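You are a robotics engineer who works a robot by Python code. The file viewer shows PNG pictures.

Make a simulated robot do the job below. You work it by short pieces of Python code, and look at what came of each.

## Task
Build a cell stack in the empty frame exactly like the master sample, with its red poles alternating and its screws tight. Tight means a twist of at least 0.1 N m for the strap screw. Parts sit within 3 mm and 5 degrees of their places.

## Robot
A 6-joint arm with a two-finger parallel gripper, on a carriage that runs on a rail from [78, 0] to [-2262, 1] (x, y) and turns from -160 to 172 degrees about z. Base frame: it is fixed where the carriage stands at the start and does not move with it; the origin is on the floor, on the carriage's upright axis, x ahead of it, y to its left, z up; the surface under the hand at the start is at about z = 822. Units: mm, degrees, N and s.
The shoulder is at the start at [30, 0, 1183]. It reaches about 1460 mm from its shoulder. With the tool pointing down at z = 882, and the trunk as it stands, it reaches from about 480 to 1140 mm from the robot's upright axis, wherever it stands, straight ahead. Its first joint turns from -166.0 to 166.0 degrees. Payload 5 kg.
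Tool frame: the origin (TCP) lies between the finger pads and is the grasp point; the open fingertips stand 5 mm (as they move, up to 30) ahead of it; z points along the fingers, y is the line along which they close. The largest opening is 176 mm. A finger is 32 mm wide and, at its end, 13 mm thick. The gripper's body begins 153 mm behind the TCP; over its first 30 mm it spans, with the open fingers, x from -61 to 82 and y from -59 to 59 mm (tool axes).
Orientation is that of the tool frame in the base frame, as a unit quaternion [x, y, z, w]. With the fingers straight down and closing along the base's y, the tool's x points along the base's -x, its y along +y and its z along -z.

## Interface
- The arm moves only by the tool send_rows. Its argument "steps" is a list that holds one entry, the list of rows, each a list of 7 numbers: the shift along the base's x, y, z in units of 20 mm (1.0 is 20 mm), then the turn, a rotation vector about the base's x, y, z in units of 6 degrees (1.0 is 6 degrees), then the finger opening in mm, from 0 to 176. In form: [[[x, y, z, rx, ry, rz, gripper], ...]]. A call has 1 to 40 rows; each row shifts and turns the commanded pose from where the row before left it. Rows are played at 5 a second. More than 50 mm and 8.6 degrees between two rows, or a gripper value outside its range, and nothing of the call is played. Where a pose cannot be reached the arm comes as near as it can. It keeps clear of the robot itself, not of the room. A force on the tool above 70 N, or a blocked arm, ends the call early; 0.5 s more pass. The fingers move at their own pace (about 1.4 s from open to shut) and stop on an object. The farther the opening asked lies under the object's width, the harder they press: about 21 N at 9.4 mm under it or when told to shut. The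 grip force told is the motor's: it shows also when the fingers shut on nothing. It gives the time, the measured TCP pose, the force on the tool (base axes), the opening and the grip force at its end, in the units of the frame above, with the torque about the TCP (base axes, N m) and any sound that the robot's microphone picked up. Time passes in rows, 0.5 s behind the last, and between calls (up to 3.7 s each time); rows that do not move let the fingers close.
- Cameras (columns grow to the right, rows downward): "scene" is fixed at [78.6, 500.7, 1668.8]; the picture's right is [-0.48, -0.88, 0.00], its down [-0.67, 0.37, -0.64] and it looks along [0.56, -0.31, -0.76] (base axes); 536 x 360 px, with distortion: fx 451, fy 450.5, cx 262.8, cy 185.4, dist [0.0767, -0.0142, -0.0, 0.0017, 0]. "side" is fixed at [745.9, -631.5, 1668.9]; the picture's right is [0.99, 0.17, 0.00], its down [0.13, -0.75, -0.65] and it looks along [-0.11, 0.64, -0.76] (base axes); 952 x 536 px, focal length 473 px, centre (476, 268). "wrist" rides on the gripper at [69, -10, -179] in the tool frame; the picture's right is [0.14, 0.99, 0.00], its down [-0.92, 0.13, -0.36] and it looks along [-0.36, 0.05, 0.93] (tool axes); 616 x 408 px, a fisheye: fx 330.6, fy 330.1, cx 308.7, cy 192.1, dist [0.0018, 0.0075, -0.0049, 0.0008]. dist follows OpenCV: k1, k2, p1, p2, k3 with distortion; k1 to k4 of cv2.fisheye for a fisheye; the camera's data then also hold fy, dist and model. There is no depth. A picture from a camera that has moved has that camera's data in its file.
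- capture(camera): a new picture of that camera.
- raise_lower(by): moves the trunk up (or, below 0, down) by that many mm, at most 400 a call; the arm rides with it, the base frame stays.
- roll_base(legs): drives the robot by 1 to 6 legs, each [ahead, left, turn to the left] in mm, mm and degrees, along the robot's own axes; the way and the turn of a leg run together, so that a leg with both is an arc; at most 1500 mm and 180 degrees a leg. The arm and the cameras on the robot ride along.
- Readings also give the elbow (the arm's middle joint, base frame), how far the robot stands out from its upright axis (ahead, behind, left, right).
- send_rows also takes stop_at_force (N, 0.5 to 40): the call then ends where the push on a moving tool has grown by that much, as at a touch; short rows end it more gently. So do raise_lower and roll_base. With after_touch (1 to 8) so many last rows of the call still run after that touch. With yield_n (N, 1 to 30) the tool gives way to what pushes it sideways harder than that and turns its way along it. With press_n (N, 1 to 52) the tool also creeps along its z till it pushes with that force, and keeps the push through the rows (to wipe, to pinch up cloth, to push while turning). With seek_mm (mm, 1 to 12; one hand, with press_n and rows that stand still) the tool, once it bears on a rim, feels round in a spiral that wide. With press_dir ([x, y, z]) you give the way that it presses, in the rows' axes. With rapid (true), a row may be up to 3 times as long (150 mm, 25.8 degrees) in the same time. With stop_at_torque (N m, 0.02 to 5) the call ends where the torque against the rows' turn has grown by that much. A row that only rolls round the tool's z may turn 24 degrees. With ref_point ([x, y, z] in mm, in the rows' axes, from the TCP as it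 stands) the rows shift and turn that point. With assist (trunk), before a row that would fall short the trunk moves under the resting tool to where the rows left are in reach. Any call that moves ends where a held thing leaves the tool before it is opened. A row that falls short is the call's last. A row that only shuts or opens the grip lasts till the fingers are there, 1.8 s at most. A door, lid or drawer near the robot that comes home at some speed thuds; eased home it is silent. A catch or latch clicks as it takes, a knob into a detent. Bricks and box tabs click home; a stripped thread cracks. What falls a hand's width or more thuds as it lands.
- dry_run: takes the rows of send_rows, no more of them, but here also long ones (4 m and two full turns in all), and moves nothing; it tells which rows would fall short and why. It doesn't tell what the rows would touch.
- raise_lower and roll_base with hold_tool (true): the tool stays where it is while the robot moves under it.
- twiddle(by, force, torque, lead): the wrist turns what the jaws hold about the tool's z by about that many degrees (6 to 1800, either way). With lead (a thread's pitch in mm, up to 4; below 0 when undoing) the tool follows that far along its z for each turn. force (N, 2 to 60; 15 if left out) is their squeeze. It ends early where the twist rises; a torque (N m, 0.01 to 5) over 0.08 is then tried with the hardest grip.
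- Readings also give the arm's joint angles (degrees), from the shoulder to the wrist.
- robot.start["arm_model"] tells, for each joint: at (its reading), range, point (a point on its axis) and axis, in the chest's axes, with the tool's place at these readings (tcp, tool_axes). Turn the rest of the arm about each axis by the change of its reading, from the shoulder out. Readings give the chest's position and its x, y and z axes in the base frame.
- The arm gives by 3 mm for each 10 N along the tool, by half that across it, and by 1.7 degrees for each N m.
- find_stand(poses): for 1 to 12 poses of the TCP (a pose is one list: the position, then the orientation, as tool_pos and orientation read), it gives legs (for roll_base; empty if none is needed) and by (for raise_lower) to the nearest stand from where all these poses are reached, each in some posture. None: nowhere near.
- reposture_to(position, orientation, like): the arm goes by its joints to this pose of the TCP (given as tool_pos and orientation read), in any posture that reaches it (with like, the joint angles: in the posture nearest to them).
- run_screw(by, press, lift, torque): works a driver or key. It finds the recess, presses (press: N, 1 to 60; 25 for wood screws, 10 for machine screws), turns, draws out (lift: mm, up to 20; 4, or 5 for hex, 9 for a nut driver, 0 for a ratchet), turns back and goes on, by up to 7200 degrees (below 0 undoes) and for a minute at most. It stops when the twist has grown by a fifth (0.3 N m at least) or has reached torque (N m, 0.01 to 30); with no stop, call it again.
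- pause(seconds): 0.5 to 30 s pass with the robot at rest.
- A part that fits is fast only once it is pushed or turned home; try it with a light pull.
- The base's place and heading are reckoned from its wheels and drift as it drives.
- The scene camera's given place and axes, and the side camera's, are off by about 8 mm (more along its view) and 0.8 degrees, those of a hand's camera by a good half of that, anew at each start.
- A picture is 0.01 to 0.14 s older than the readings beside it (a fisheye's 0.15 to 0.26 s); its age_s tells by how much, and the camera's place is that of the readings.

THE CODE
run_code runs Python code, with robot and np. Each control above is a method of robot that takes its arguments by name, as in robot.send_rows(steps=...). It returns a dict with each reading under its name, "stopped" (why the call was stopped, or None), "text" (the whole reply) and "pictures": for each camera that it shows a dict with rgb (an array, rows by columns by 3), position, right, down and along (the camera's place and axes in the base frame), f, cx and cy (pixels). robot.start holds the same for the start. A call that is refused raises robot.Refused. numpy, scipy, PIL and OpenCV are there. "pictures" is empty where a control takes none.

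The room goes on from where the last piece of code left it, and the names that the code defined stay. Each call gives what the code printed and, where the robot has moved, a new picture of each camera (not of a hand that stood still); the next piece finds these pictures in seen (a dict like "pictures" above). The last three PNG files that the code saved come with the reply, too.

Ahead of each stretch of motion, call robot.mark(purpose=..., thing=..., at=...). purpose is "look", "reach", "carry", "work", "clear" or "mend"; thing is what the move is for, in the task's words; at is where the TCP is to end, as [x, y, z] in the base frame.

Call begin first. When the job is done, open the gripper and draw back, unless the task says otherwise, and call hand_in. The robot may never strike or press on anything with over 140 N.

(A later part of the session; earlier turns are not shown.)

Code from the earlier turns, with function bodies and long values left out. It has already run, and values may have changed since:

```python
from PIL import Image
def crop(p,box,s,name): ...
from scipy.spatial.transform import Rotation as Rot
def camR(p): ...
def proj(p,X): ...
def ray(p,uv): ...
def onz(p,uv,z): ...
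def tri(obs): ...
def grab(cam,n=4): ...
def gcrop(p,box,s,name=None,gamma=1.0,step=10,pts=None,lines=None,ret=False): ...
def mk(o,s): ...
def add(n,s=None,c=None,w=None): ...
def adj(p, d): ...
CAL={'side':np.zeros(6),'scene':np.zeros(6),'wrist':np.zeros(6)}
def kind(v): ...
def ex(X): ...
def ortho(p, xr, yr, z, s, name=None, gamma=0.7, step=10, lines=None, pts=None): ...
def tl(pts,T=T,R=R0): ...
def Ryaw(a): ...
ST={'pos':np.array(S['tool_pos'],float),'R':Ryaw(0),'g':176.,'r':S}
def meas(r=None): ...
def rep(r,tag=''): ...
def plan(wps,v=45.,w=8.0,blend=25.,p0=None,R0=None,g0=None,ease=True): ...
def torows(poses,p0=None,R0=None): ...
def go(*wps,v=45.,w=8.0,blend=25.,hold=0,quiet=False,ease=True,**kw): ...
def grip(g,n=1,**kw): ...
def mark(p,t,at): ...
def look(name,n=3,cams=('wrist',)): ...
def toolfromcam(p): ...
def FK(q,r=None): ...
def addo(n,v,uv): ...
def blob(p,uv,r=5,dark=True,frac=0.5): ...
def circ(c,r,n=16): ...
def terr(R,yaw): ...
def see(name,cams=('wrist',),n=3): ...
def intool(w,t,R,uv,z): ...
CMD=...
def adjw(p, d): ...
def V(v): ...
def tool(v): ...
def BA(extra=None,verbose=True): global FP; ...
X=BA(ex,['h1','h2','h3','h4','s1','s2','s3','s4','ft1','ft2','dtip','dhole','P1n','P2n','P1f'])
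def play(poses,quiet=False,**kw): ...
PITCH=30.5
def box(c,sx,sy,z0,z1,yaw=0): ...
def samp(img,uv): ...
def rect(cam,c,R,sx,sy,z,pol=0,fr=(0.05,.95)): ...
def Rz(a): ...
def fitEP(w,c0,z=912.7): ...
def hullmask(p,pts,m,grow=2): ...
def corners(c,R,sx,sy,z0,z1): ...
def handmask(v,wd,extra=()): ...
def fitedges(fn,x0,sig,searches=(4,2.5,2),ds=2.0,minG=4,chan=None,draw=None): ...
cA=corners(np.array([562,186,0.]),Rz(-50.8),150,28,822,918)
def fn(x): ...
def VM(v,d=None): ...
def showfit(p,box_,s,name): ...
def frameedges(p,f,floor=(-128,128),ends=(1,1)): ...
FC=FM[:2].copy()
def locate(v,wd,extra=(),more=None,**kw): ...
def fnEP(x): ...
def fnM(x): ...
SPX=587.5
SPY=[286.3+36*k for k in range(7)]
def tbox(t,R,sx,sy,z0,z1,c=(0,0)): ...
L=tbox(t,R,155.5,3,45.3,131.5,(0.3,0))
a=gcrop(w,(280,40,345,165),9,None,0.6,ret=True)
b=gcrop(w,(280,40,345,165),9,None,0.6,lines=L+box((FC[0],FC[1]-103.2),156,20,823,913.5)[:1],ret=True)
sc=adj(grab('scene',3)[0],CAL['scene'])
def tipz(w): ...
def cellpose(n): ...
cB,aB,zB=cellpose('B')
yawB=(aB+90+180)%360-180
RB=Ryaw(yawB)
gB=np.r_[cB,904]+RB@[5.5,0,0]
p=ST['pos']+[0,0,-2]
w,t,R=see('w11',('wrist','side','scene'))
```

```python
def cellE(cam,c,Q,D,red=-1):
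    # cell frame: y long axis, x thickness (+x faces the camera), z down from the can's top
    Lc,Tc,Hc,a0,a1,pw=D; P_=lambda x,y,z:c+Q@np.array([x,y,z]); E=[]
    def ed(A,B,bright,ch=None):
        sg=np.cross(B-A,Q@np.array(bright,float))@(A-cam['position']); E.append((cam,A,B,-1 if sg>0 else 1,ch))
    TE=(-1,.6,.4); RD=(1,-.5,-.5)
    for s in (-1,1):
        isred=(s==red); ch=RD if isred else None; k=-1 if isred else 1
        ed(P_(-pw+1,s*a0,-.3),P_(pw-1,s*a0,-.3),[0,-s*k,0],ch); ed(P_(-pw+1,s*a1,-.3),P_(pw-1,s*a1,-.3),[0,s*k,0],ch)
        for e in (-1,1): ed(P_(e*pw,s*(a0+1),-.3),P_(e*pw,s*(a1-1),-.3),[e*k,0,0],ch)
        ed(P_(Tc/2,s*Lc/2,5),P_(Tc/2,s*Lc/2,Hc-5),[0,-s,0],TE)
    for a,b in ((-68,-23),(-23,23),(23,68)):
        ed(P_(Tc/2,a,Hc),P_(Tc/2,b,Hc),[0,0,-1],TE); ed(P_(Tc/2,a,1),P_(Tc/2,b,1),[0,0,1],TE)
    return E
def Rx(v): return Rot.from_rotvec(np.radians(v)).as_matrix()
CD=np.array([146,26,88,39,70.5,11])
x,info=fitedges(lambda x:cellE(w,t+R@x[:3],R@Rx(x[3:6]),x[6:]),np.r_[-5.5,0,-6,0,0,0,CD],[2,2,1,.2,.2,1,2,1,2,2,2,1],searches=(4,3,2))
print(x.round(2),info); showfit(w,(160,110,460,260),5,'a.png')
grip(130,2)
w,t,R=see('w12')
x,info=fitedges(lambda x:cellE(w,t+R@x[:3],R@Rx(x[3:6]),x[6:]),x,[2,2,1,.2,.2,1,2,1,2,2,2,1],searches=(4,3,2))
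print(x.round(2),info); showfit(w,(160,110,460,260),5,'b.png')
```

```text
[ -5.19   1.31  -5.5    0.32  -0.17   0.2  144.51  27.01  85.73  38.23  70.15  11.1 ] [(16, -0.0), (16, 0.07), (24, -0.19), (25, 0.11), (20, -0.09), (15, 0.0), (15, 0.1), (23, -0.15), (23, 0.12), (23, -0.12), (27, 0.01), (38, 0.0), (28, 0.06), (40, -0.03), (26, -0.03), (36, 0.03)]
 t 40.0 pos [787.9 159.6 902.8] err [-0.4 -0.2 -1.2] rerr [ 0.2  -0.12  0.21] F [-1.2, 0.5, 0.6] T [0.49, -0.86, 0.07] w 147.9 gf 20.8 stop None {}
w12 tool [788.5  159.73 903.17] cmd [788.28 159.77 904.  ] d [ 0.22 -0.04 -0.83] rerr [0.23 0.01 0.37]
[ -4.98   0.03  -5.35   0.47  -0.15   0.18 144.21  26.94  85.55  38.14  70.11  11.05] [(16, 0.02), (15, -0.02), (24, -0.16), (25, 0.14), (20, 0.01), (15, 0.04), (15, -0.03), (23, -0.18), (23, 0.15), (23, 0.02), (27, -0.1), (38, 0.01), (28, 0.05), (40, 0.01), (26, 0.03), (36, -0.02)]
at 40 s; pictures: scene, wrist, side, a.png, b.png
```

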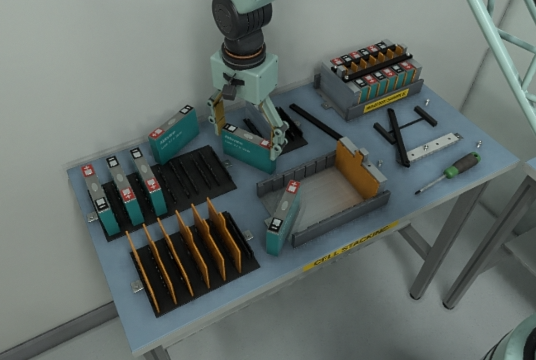

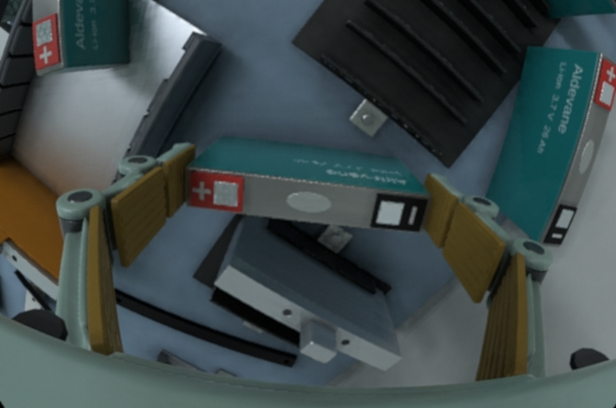

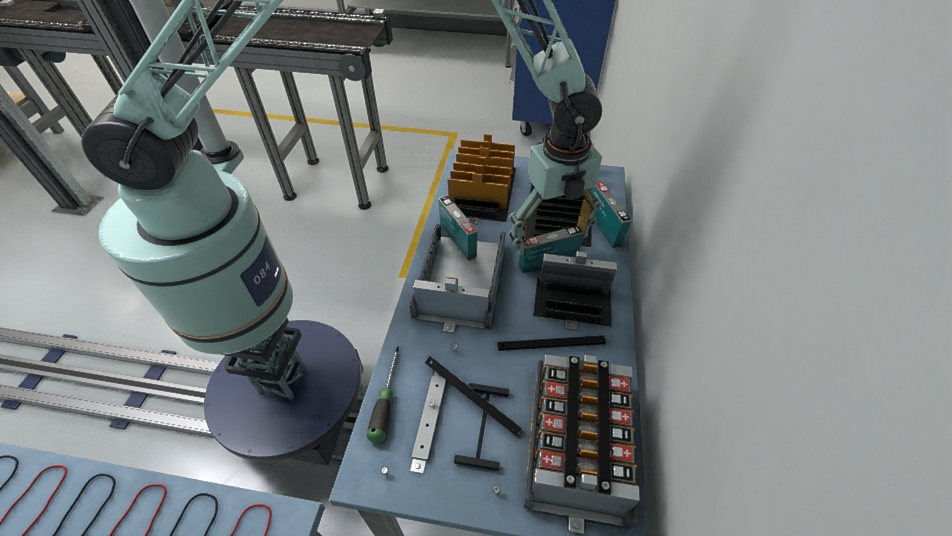

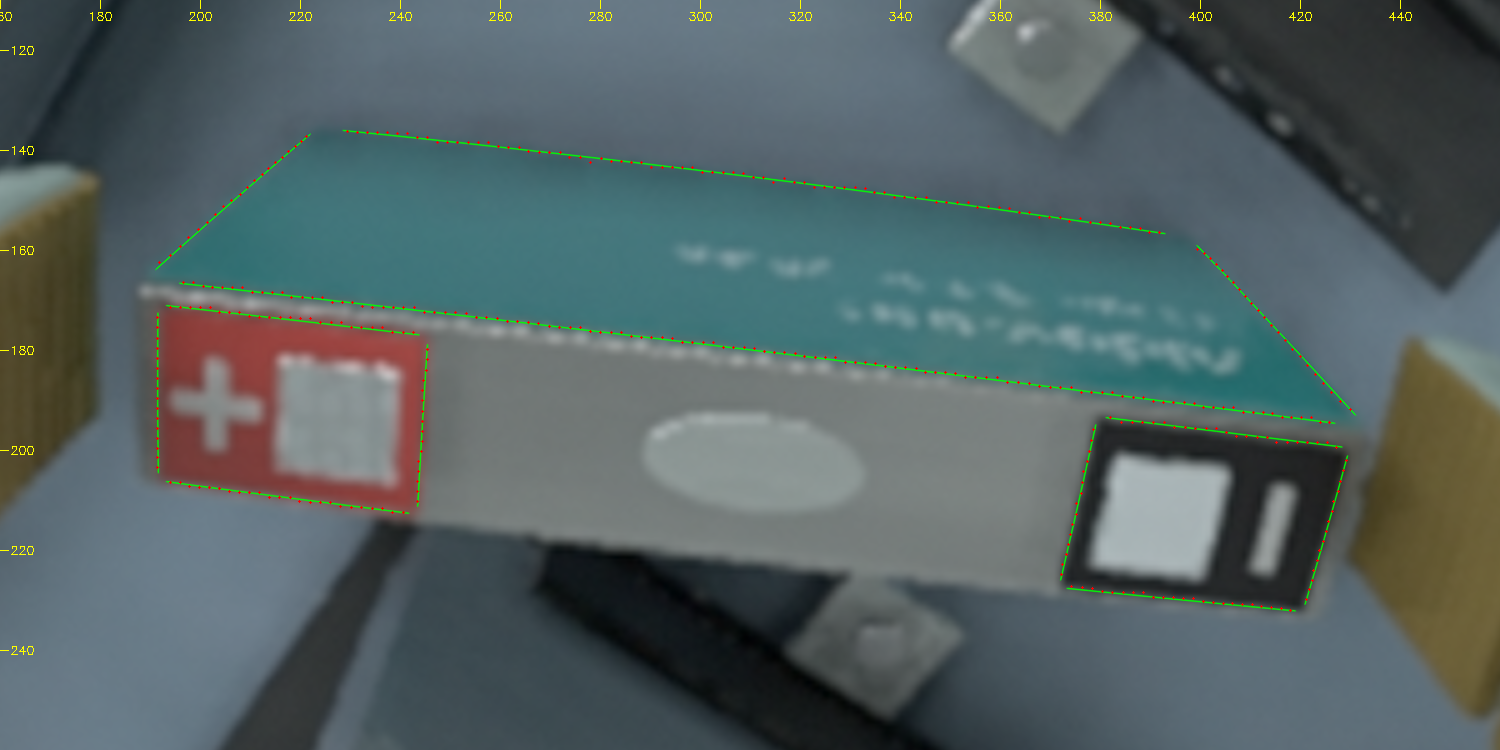

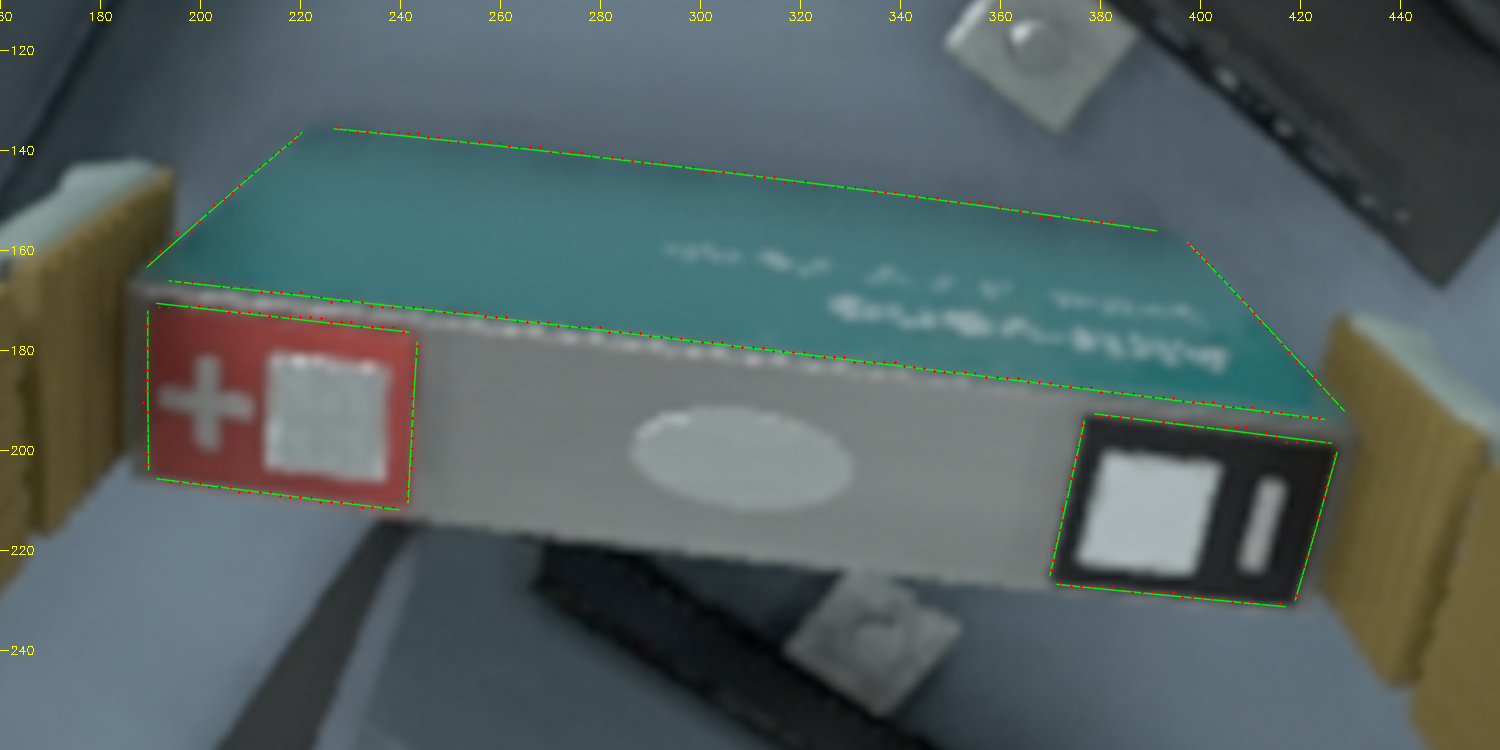

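```python
CD=x[6:].copy(); CELL=x[:6].copy()
def celly(i): return FC[1]+(i-3.5)*PITCH
RC=Ryaw(-90.2)
ty=celly(1)-CELL[0]
mark('carry','cell',[FC[0],ty,906])
p=ST['pos']
go((p+[0,0,30],None,None,12),([p[0]-15,p[1]-5,1015],),([FC[0]+10,ty+25,1015],RC),([FC[0],ty+6,985],None,None,25),([FC[0],ty+3.5,958],None,None,12),v=38,blend=25,hold=3)
w,t,R=see('w13',('wrist','side','scene')); CMD['w13']=ST['pos'].copy()
def stackhull(n):  # parts up to the n-th spacer
    y1=FC[1]+(n-4)*PITCH+2; y0=FC[1]-114
    return [corners(np.array([FC[0],(y0+y1)/2,0]),np.eye(3),157,y1-y0,823,914),corners(np.array([FC[0],(y0+y1)/2,0]),np.eye(3),25,y1-y0,910,938)]
def cellnow(v,n,extra=(),red=-1,show=True):
    t,R=tool(v)
    w,t,R=locate(v,148,list(extra)+stackhull(n)+[corners(t+R@[CELL[0],0,0],R,28,149,-8,84)],floor=(0,0))
    if show: showfit(w,(100,20,520,300),3.6,'a.png')
    w['mask']=None
    x,info=fitedges(lambda x:cellE(w,t+R@x[:3],R@Rx(x[3:6]),CD,red),CELL,[2,2,2,1,1,1],searches=(4,3,2))
    c=t+R@x[:3]; Q=R@Rx(x[3:6]); o=np.r_[FC,0]
    print('cell in tool',x.round(2),'n',sum(i[0] for i in info)); print('top',(c-o).round(2),'bottom',(c+Q@[0,0,88]-o).round(2),'rot',terr(Q,-90))
    return w,t,R,c,Q,x
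w,t,R,c,Q,x=cellnow('w13',1,[cA])
```

```text
t 43.9 pos [594.3  -3.7 957.1] err [ 0.9 -1.3 -0.9] rerr [0.08 0.24 0.36] F [0.4, -0.2, -7.3] T [0.06, 0.02, 0.0] w 147.9 gf 20.5 stop None {}
w13 tool [594.77  -3.29 956.99] cmd [593.4   -2.43 958.  ] d [ 1.36 -0.86 -1.01] rerr [0.15 0.19 0.49]
w13 dv [-0.5   0.27  0.13  0.02  0.   -0.03] n 122 tool [594.22  -2.97 957.1 ] tool-cmd [ 0.81 -0.54 -0.9 ] rerr [0.16 0.19 0.46]
cell in tool [-5.08  0.07 -5.41  0.58  0.05  0.24] n 393
top [  0.92 -73.4  962.5 ] bottom [ -0.26 -73.08 874.51] rot [0.21 0.77 0.02]
at 44 s; pictures: scene, wrist, side, a.png
```

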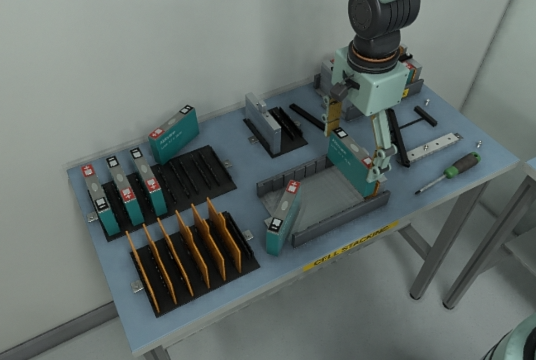

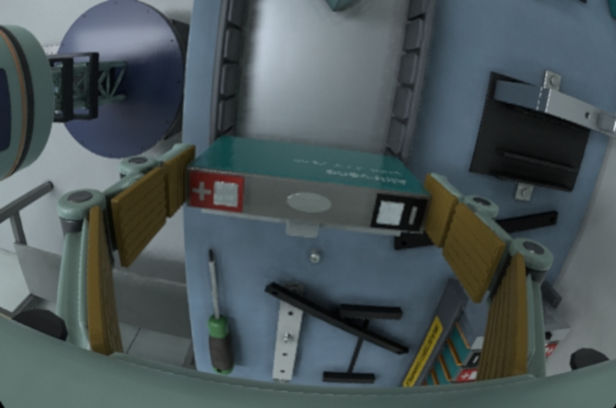

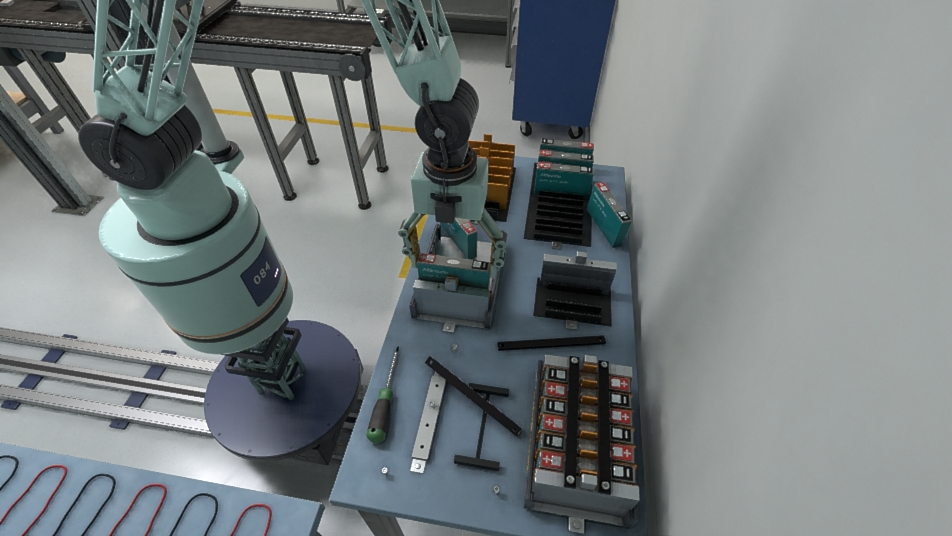

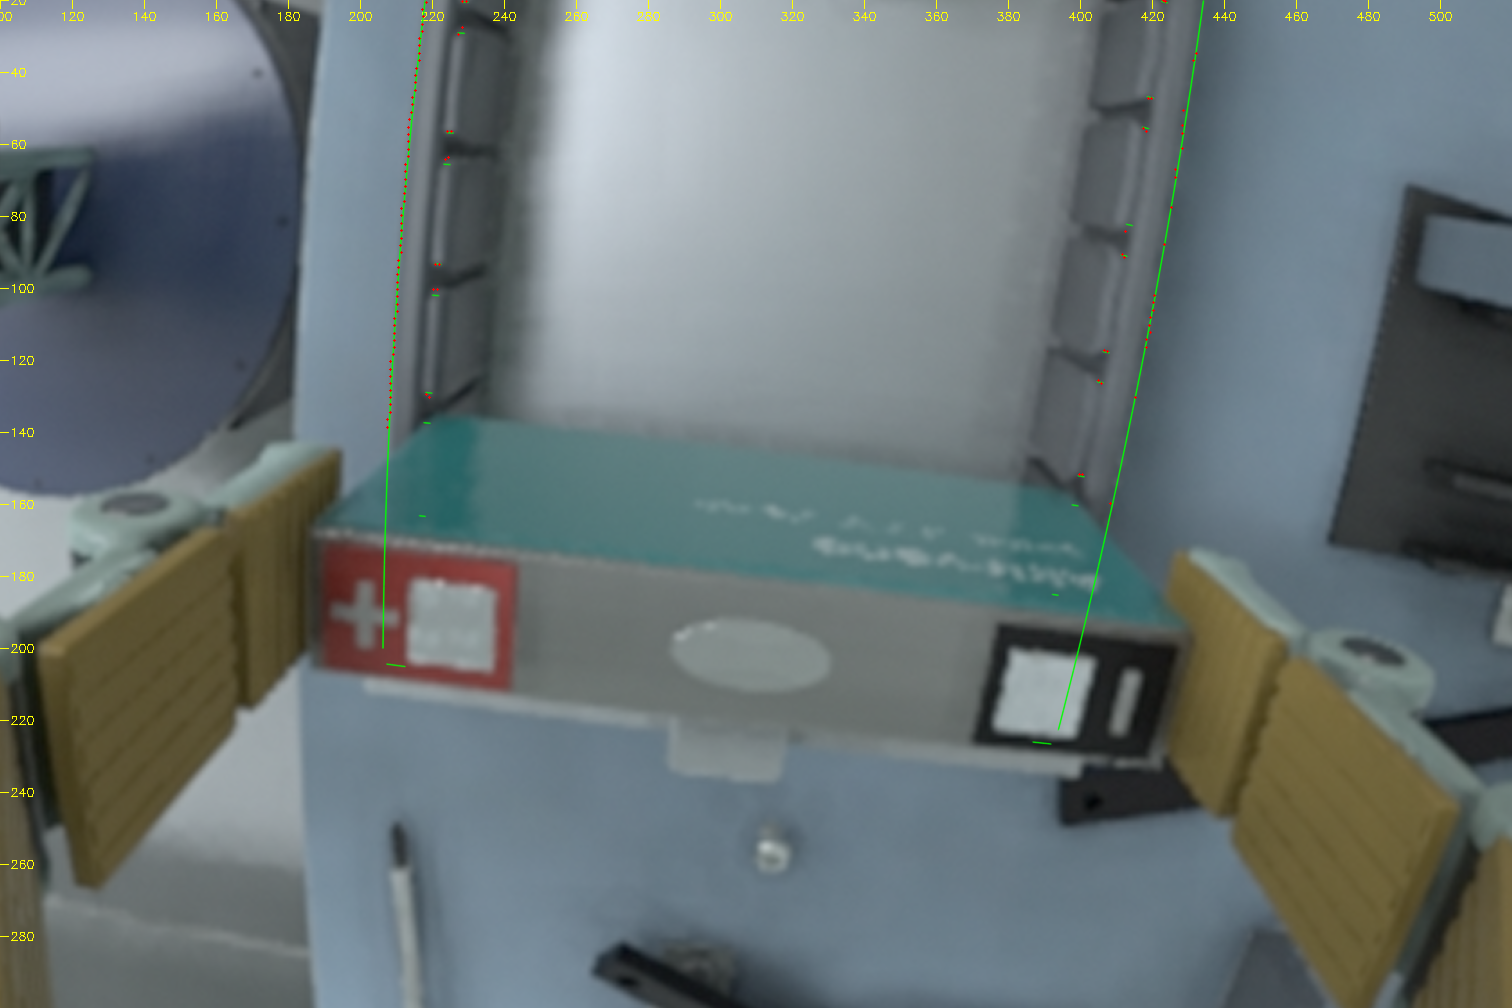

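```python
def lowercell(i,c,Q,t,gain=0.7,ytgt=-0.3):
    e=terr(Q,-90)*[gain,gain,gain]; dR=Rx(-e); Rn=dR@ST['R']
    mid=t+dR@(c+Q@[0,0,55]-t); d=np.array([FC[0]-mid[0],celly(i)+ytgt-mid[1],0]); print('corr',d.round(2),-e)
    zb=(c+Q@[0,0,88])[2]; p=ST['pos']+d; H=zb-824
    return go((p+[0,1.8,-3],Rn,None,2.5),(p+[0,1.2,-H+14],None,None,5),(p+[0,0,-H+4],None,None,3),(p+[0,0,-H-6],None,None,2),blend=1,ease=False,stop_at_force=6)
r=lowercell(1,c,Q,t)
w,t,R=see('w14')
w,t,R,c,Q,x=cellnow('w14',1,[cA])
```

```text
corr [-0.65 -3.23  0.  ] [-0.147 -0.539 -0.014]
 t 47.5 pos [593.9  -6.  908.3] err [ 1.1 -0.3 -1. ] rerr [-0.02  0.22  0.38] F [0.3, 0.2, -6.4] T [0.05, -0.02, -0.03] w 147.9 gf 20.7 stop stopped in row 15: the force on the tool changed by as much as was asked; the commanded pose now lies on the row's line, as far along as the tool got {}
w14 tool [593.67  -5.93 908.88] cmd [592.75  -5.66 909.3 ] d [ 0.92 -0.28 -0.41] rerr [0.12 0.26 0.45]
w14 dv [-0.01 -0.23 -0.87  0.01 -0.01 -0.02] n 171 tool [593.67  -6.14 908.01] tool-cmd [ 0.92 -0.49 -1.29] rerr [0.13 0.24 0.43]
cell in tool [-5.09  0.07 -5.41  0.56  0.03  0.22] n 343
top [  0.33 -76.57 913.42] bottom [ -0.07 -76.56 825.42] rot [ 0.01  0.26 -0.  ]
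at 47 s; pictures: scene, wrist, side, a.png
```

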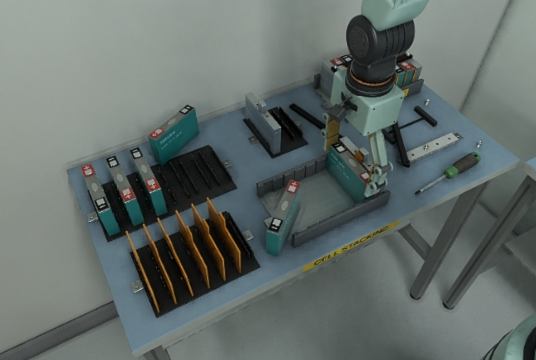

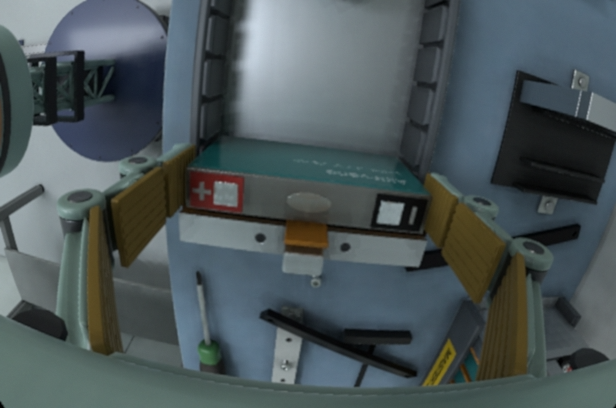

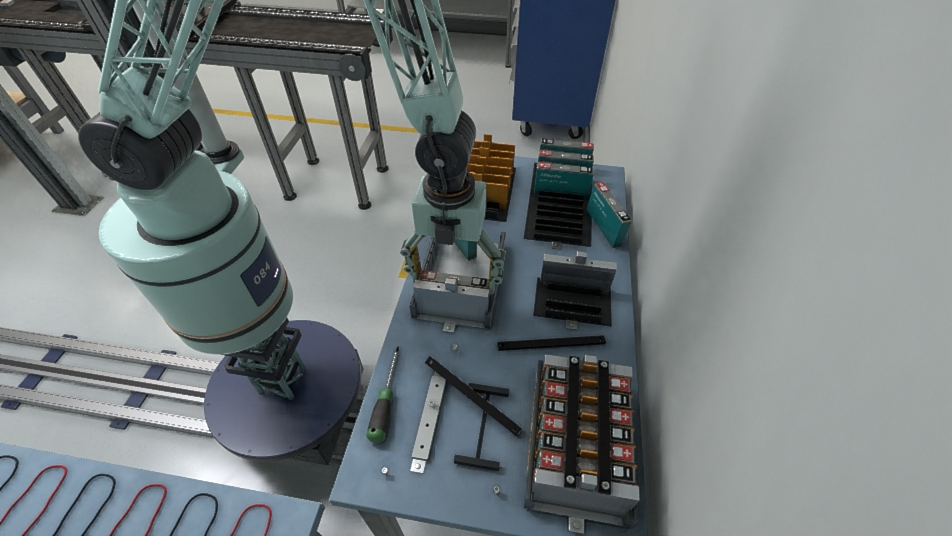

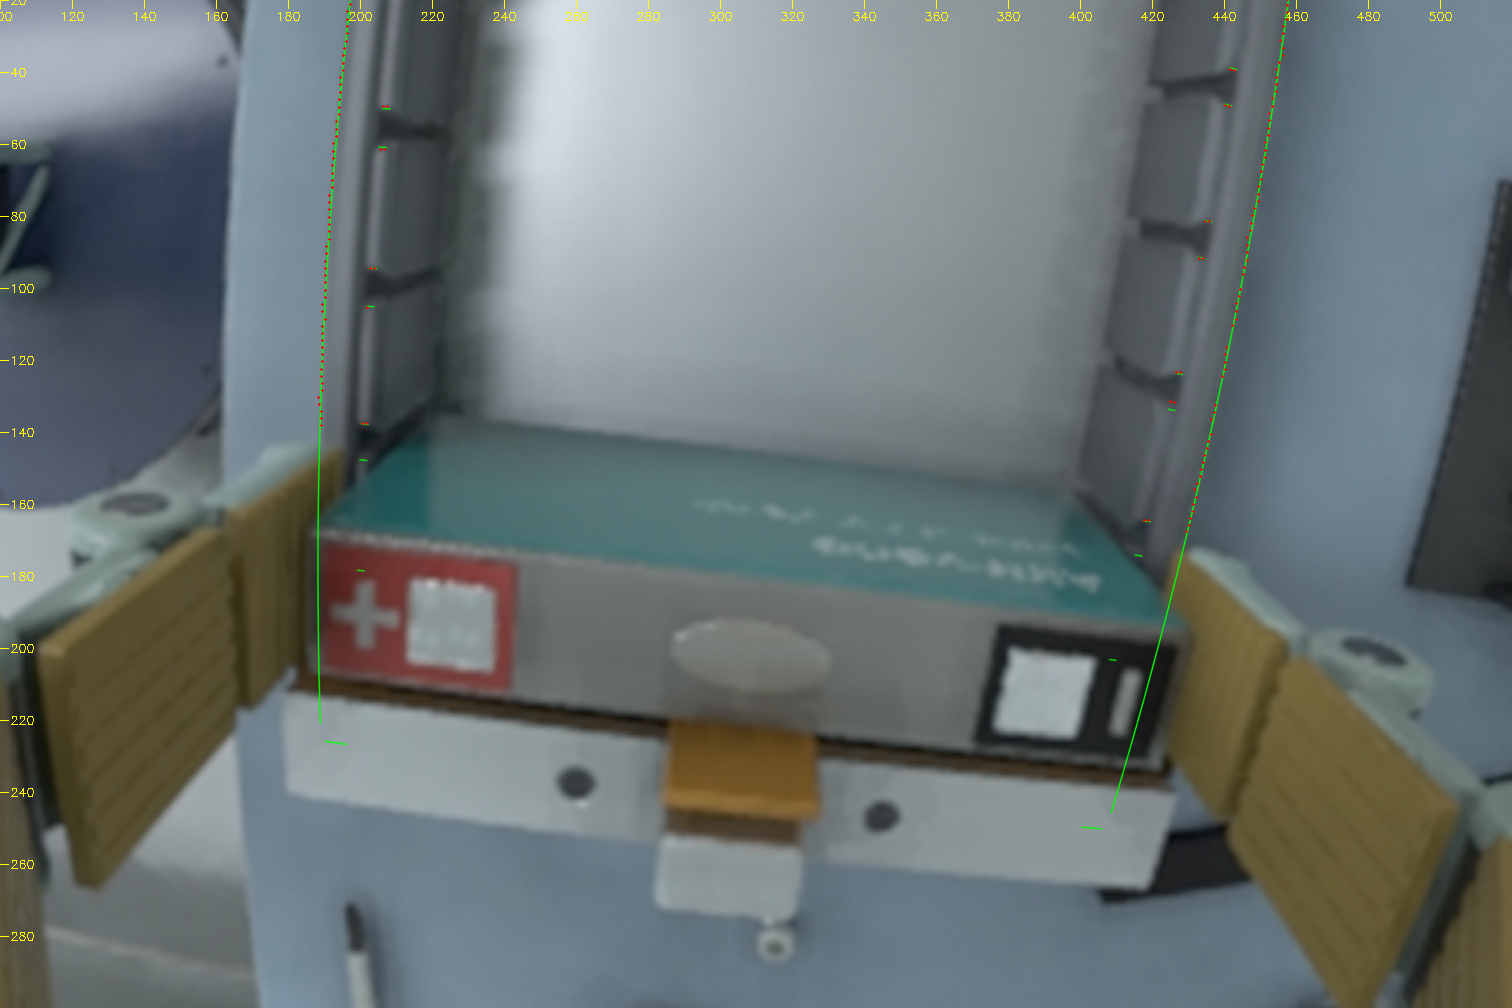

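```python
for u in ((260,237.4),(344.8,246.8)): print('EP1 hole',onz(w,blob(w,u,8),913.5)-np.r_[FC,0])
Y0=Ryaw(-0.35)
def release_cell():
    p=ST['pos']+[0,0,-1.0]
    play([(p,ST['R'],130),(p,ST['R'],130)],quiet=True)
    mark('clear','cell',p+[0,0,50])
    grip(162,1)
def reach_spacer(k,z=945.5,name=None):
    g=np.array([SPX+.3,SPY[k]+1.0,z]); mark('reach','spacer',g); p=ST['pos']
    go((p+[0,2,35],None,162,25),([p[0],p[1]+40,992],Ryaw(-80),16),([g[0],g[1],992],Y0,16),(g,None,16,18),v=45,blend=25,hold=2)
    w,t,R=see(name); CMD[name]=ST['pos'].copy()
    return w,t,R
OR=(1,0,-1)
def spacerE(cam,c,Q,Ls=155,far=True):
    P_=lambda x,y,z:c+Q@np.array([x,y,z]); E=[]
    def ed(A,B,bright,ch=OR):
        sg=np.cross(B-A,Q@np.array(bright,float))@(A-cam['position']); E.append((cam,A,B,-1 if sg>0 else 1,ch))
    ed(P_(Ls/2,-1,0),P_(Ls/2,1,0),[-1,0,0])
    for a,b in ((74,22),)+(((-74,-45),) if far else ()):
        ed(P_(a,1.7,0),P_(b,1.7,0),[0,-1,0]); ed(P_(a,-1.7,0),P_(b,-1.7,0),[0,1,0])
    if far: ed(P_(-Ls/2,-1,0),P_(-Ls/2,1,0),[1,0,0])
    return E
def spacer_in_rack(w,t,R,k):
    x0=R.T@(np.array([588,SPY[k]+(2.2 if k==4 else -2.2),909.3])-t)
    x,info=fitedges(lambda x:spacerE(w,t+R@x[:3],R@Rz(x[3])),np.r_[x0,0],[2,3,1,.5],searches=(5,3,2),ds=1)
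    print('spacer in tool',x.round(2),info); showfit(w,(270,40,350,280),5,'a.png'); return x
release_cell()
w,t,R=reach_spacer(1,name='w15')
xs=spacer_in_rack(w,t,R,1)
```

```text
EP1 hole [ -25.79968343 -103.11363977  913.5       ]
EP1 hole [  26.02338793 -103.1183392   913.5       ]
 t 48.6 pos [591.8  -6.3 906.9] err [-1.  -0.6 -1.4] rerr [0.14 0.22 0.38] F [-0.7, -0.6, -0.2] T [-0.02, -0.04, -0.01] w 161.5 gf 0.0 stop None {}
 t 52.5 pos [587.  322.8 942.7] err [-0.8 -0.5 -2.8] rerr [-0.11  0.11  0.35] F [-0.2, 0.3, 0.1] T [0.0, 0.0, -0.02] w 16.3 gf 0.1 stop None {}
w15 tool [585.95 323.13 944.71] cmd [587.8 323.3 945.5] d [-1.85 -0.17 -0.79] rerr [-0.29  0.37  0.38]
spacer in tool [ 0.11 -2.69 34.48  0.12] [(3, -0.07), (79, -0.18), (79, 0.18), (32, -0.1), (32, 0.1), (2, 0.05)]
at 53 s; pictures: scene, wrist, side, a.png
```

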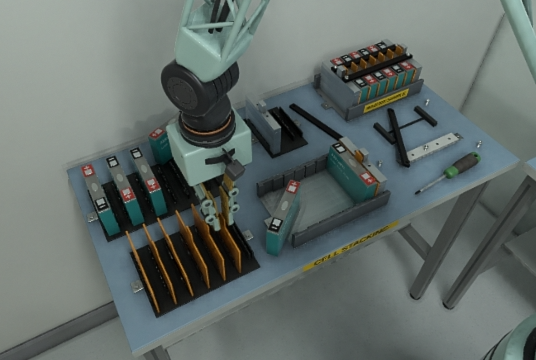

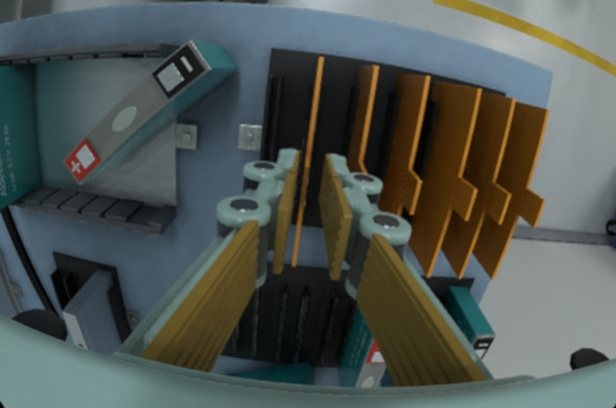

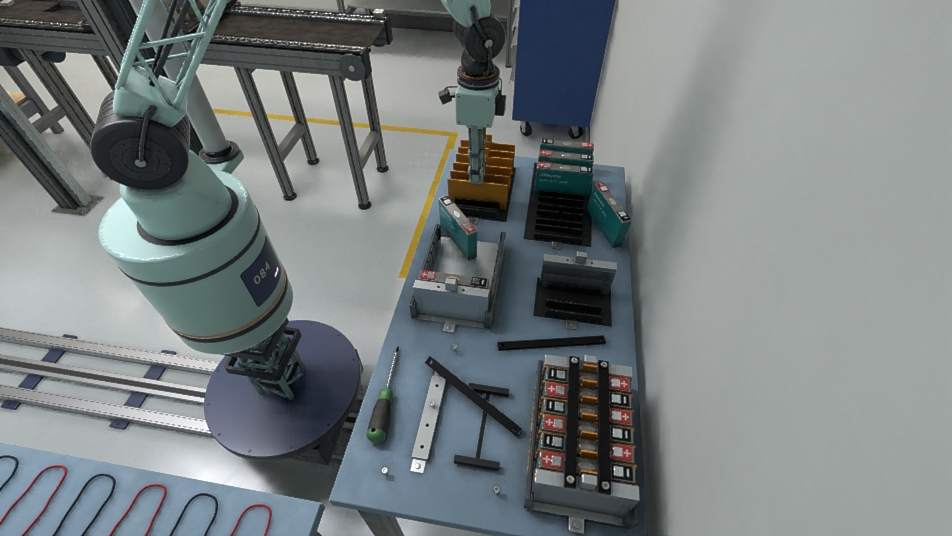

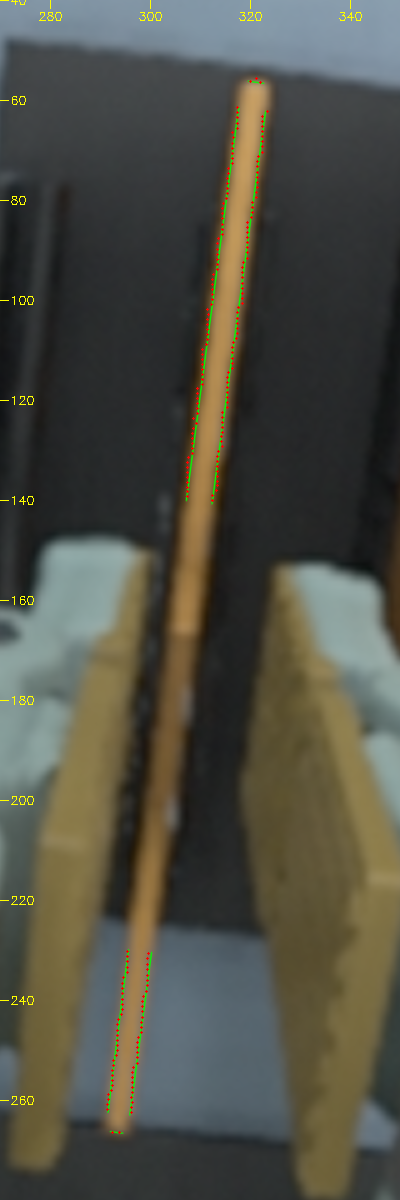

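```python
def slot(n): return FC[1]+(n-4)*PITCH
def carry_spacer(n,xs,name,extra=(),zc=1058,off=3.0):
    grip(0,2)
    ys=slot(n); zh=874+87+xs[2]
    mark('carry','spacer',[FC[0],ys,zh-50]); p=ST['pos']; xx=FC[0]+xs[0]
    go((p+[0,0,35],None,None,15),([p[0],p[1]-5,zc],),([xx,ys+22,zc],),([xx,ys+8,zh+32],),([xx,ys+off+.5,zh],None,None,15),v=45,blend=20,hold=3)
    return spacernow(n,xs,name,extra)
def cellhull(i): 
    y1=celly(i)+14; y0=FC[1]-114
    return [corners(np.array([FC[0],(y0+y1)/2,0]),np.eye(3),157,y1-y0,823,915),corners(np.array([FC[0],(y0+y1-28)/2,0]),np.eye(3),25,y1-y0-28,910,938)]
def spacernow(n,xs,name,extra=()):
    w,t,R=see(name,('wrist','scene')); CMD[name]=ST['pos'].copy()
    w,t,R=locate(name,3,list(extra)+cellhull(n-1)+[corners(t,R,157,4,xs[2]-1,xs[2]+88)])
    showfit(w,(200,20,560,280),4,'a.png')
    w['mask']=None
    x,info=fitedges(lambda x:spacerE(w,t+R@x[:3],R@Rz(x[3]),far=False),[xs[0],0,xs[2],0],[1,1,.3,.5],searches=(3,2),ds=1)
    print('spacer in tool',x.round(2),info); c=t+R@x[:3]; o=np.r_[FC,0]
    print('top',(c-o).round(2),'bottom',(c+R@[0,0,87]-o).round(2),'rot',terr(R@Rz(x[3]),0),'slot',slot(n)-FC[1])
    L=tbox(t,R,155,3,x[2],x[2]+87,x[:2])
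    a=gcrop(w,(285,40,345,160),8,None,0.6,ret=True); b=gcrop(w,(285,40,345,160),8,None,0.6,lines=L,ret=True)
    sc=V('scene'+name[1:]); q=proj(sc,c+[0,0,-43]); cc=gcrop(sc,(int(q[0])-36,int(q[1])-48,int(q[0])+36,int(q[1])+48),10,None,0.7,lines=L[:2],ret=True)
    Image.fromarray(np.hstack([a,b,cc])).save('b.png')
    return w,t,R,c,x
w,t,R,c,x=carry_spacer(2,xs,'w16',[cA])
```

```text
t 53.5 pos [587.  322.8 942.6] err [-0.8 -0.5 -2.9] rerr [-0.11  0.11  0.35] F [0.5, -0.1, 0.0] T [0.01, 0.03, -0.02] w 2.8 gf 15.4 stop None {}
 t 57.2 pos [593.5   6.9 994.4] err [-0.  -0.9 -1.1] rerr [-0.11  0.11  0.35] F [-0.1, 0.4, -0.7] T [0.01, -0.03, -0.03] w 2.8 gf 15.3 stop None {}
w16 tool [593.5    8.11 994.82] cmd [593.51   7.84 995.48] d [-0.01  0.27 -0.66] rerr [-0.19  0.12  0.52]
w16 dv [-0.02 -0.05  0.42  0.02  0.01 -0.07] n 175 tool [593.47   8.05 995.24] tool-cmd [-0.04  0.21 -0.24] rerr [-0.17  0.13  0.45]
spacer in tool [ 0.13 -0.45 34.53  0.16] [(3, -0.1), (79, 0.12), (79, -0.11)]
top [ -0.13 -57.83 960.71] bottom [ -0.32 -58.08 873.71] rot [-0.17  0.12 -0.06] slot -61.0
at 57 s; pictures: scene, wrist, side, a.png, b.png
```

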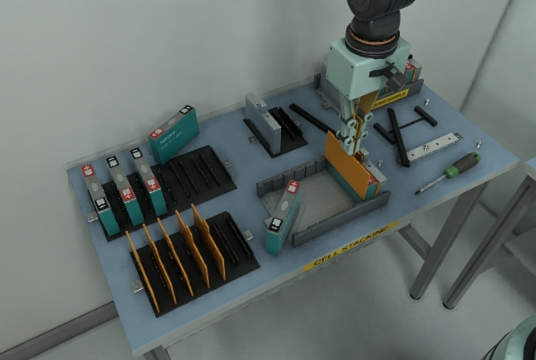

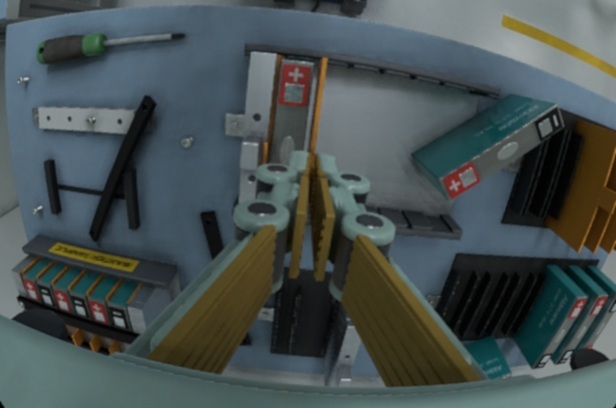

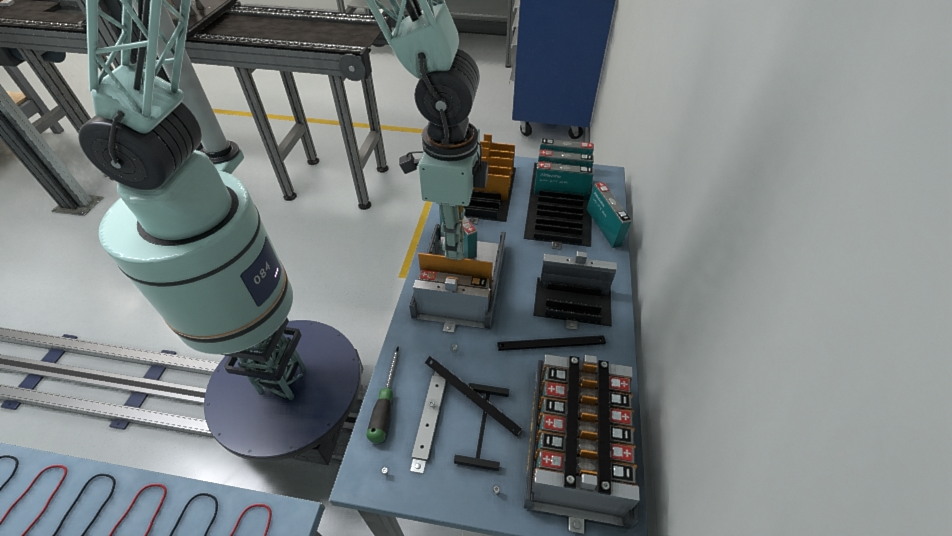

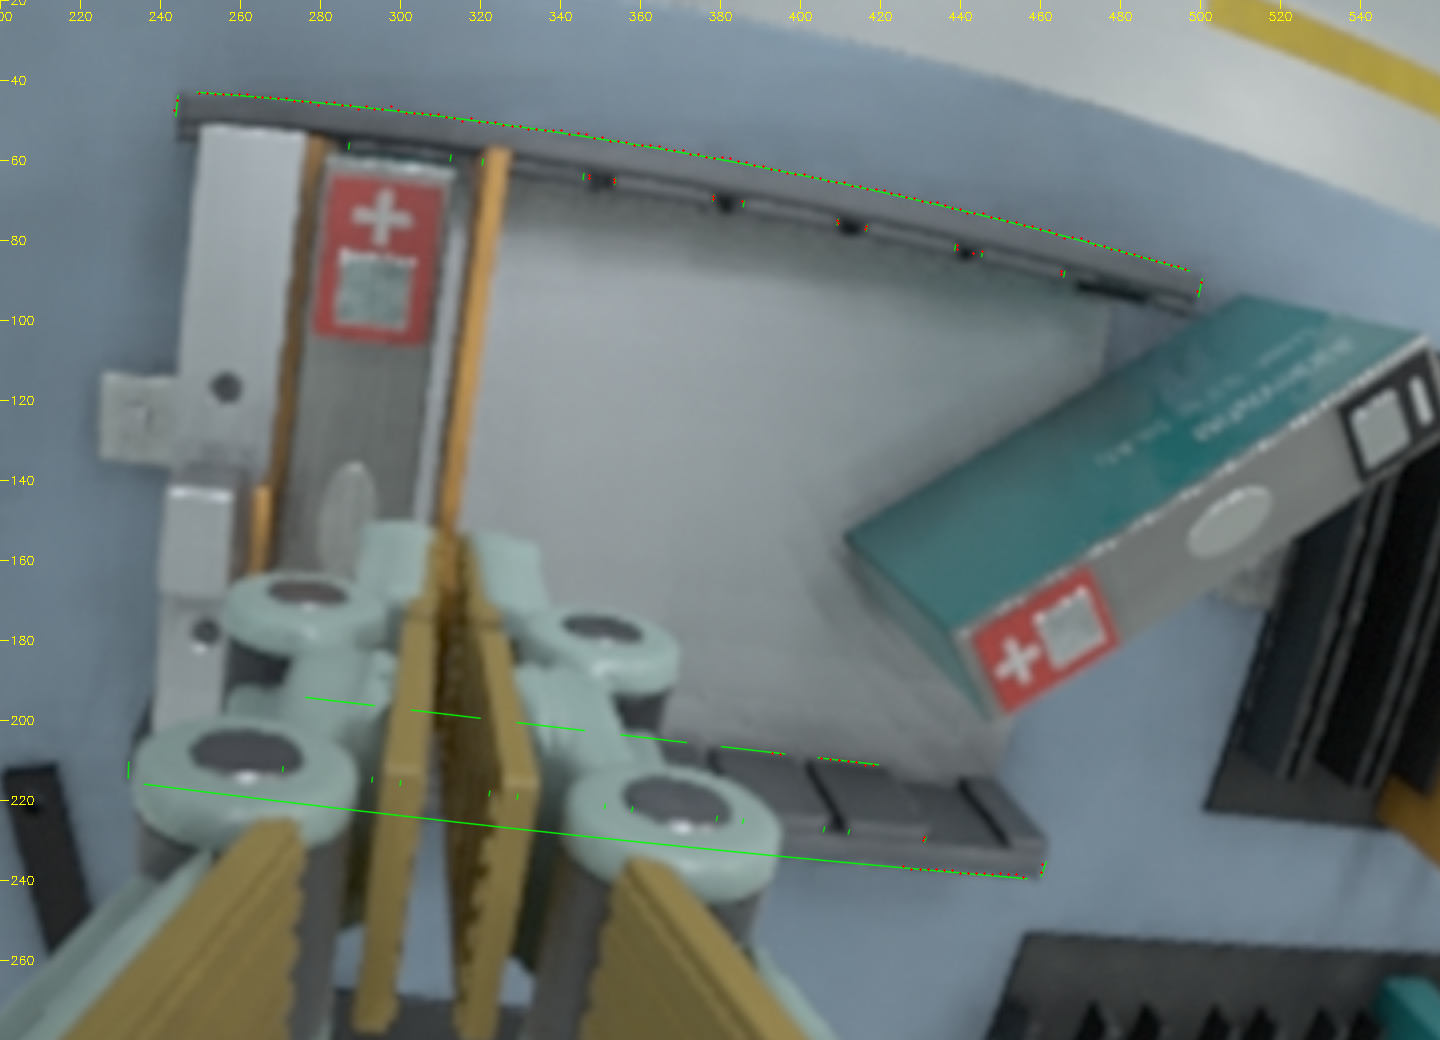

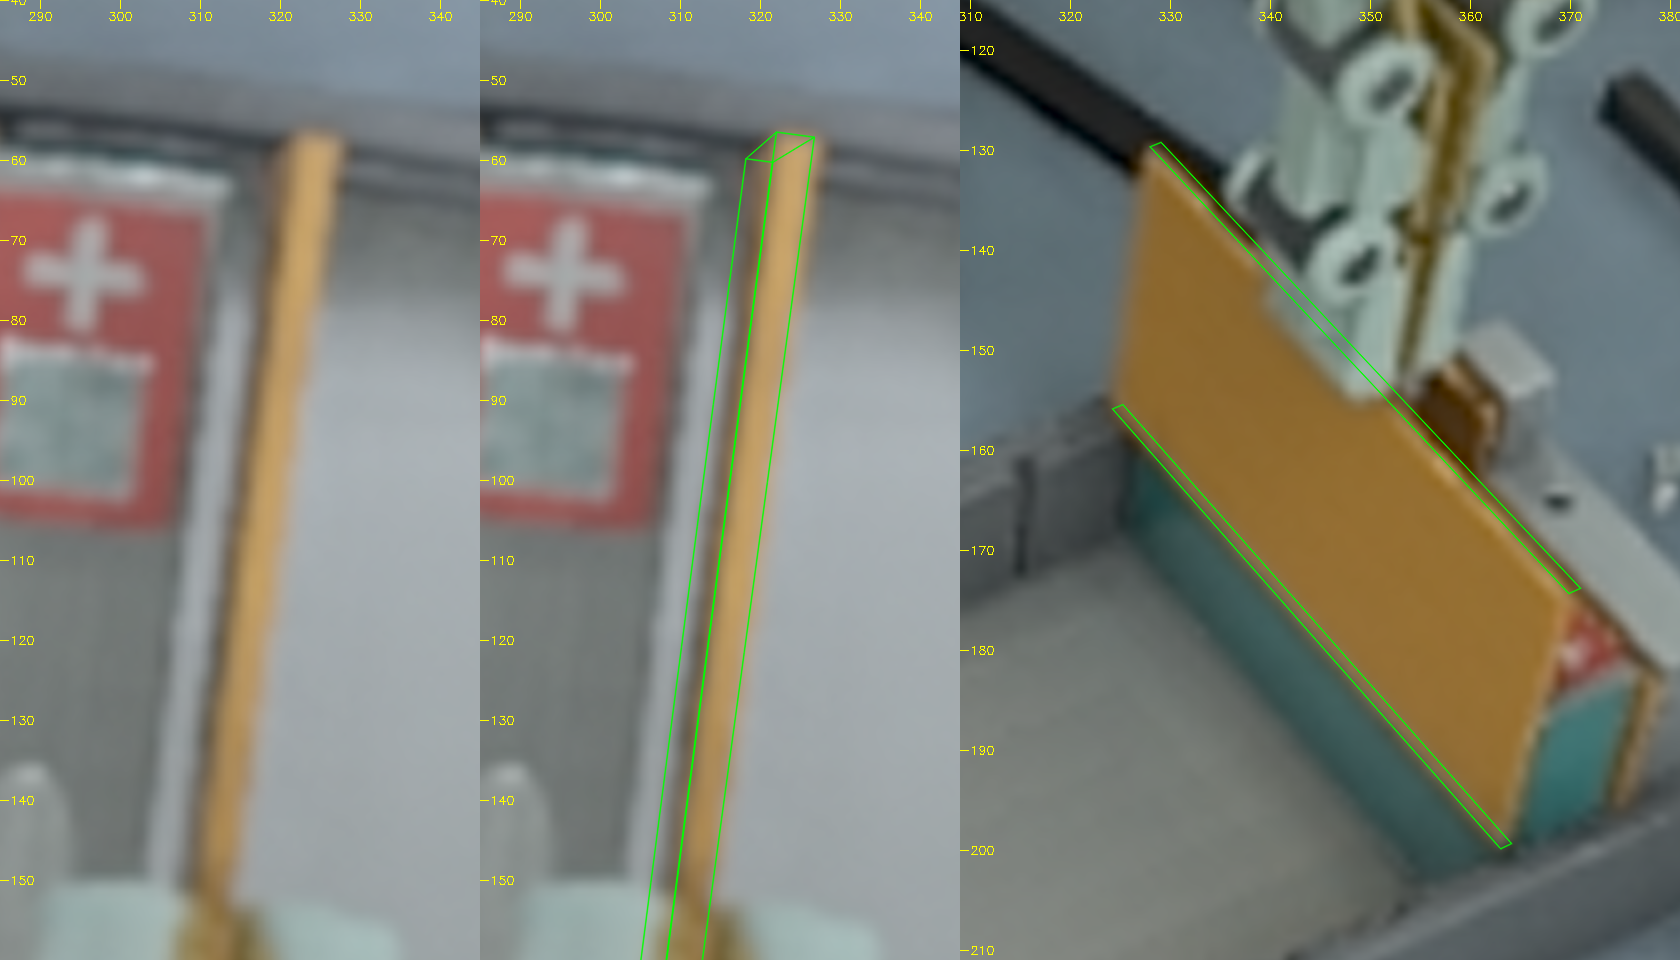

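```python
def lowerspacer(n,t,R,x,ybias=0.):
    b=t+R@[x[0],0,x[2]+45]; d=np.array([FC[0]-b[0],slot(n)+ybias-b[1],0]); H=t[2]-x[2]-87-823; print('corr',d.round(2),'H',H)
    p=ST['pos']+d
    return go((p+[0,0,-2.5],None,None,2.5),(p+[0,0,-H+4],None,None,5),(p+[0,0,-H-4],None,None,2),blend=1,ease=False,stop_at_force=4)
r=lowerspacer(2,t,R,x)
```

```text
corr [ 0.23 -3.48  0.  ] H 50.709068236298094
 t 60.5 pos [593.6   3.7 944. ] err [-0.1 -0.7 -1. ] rerr [0.   0.11 0.35] F [0.3, 1.1, -0.8] T [0.03, 0.0, 0.0] w 2.8 gf 15.1 stop stopped in row 14: the force on the tool changed by as much as was asked; the commanded pose now lies on the row's line, as far along as the tool got {}
at 60 s; pictures: scene, wrist, side
```

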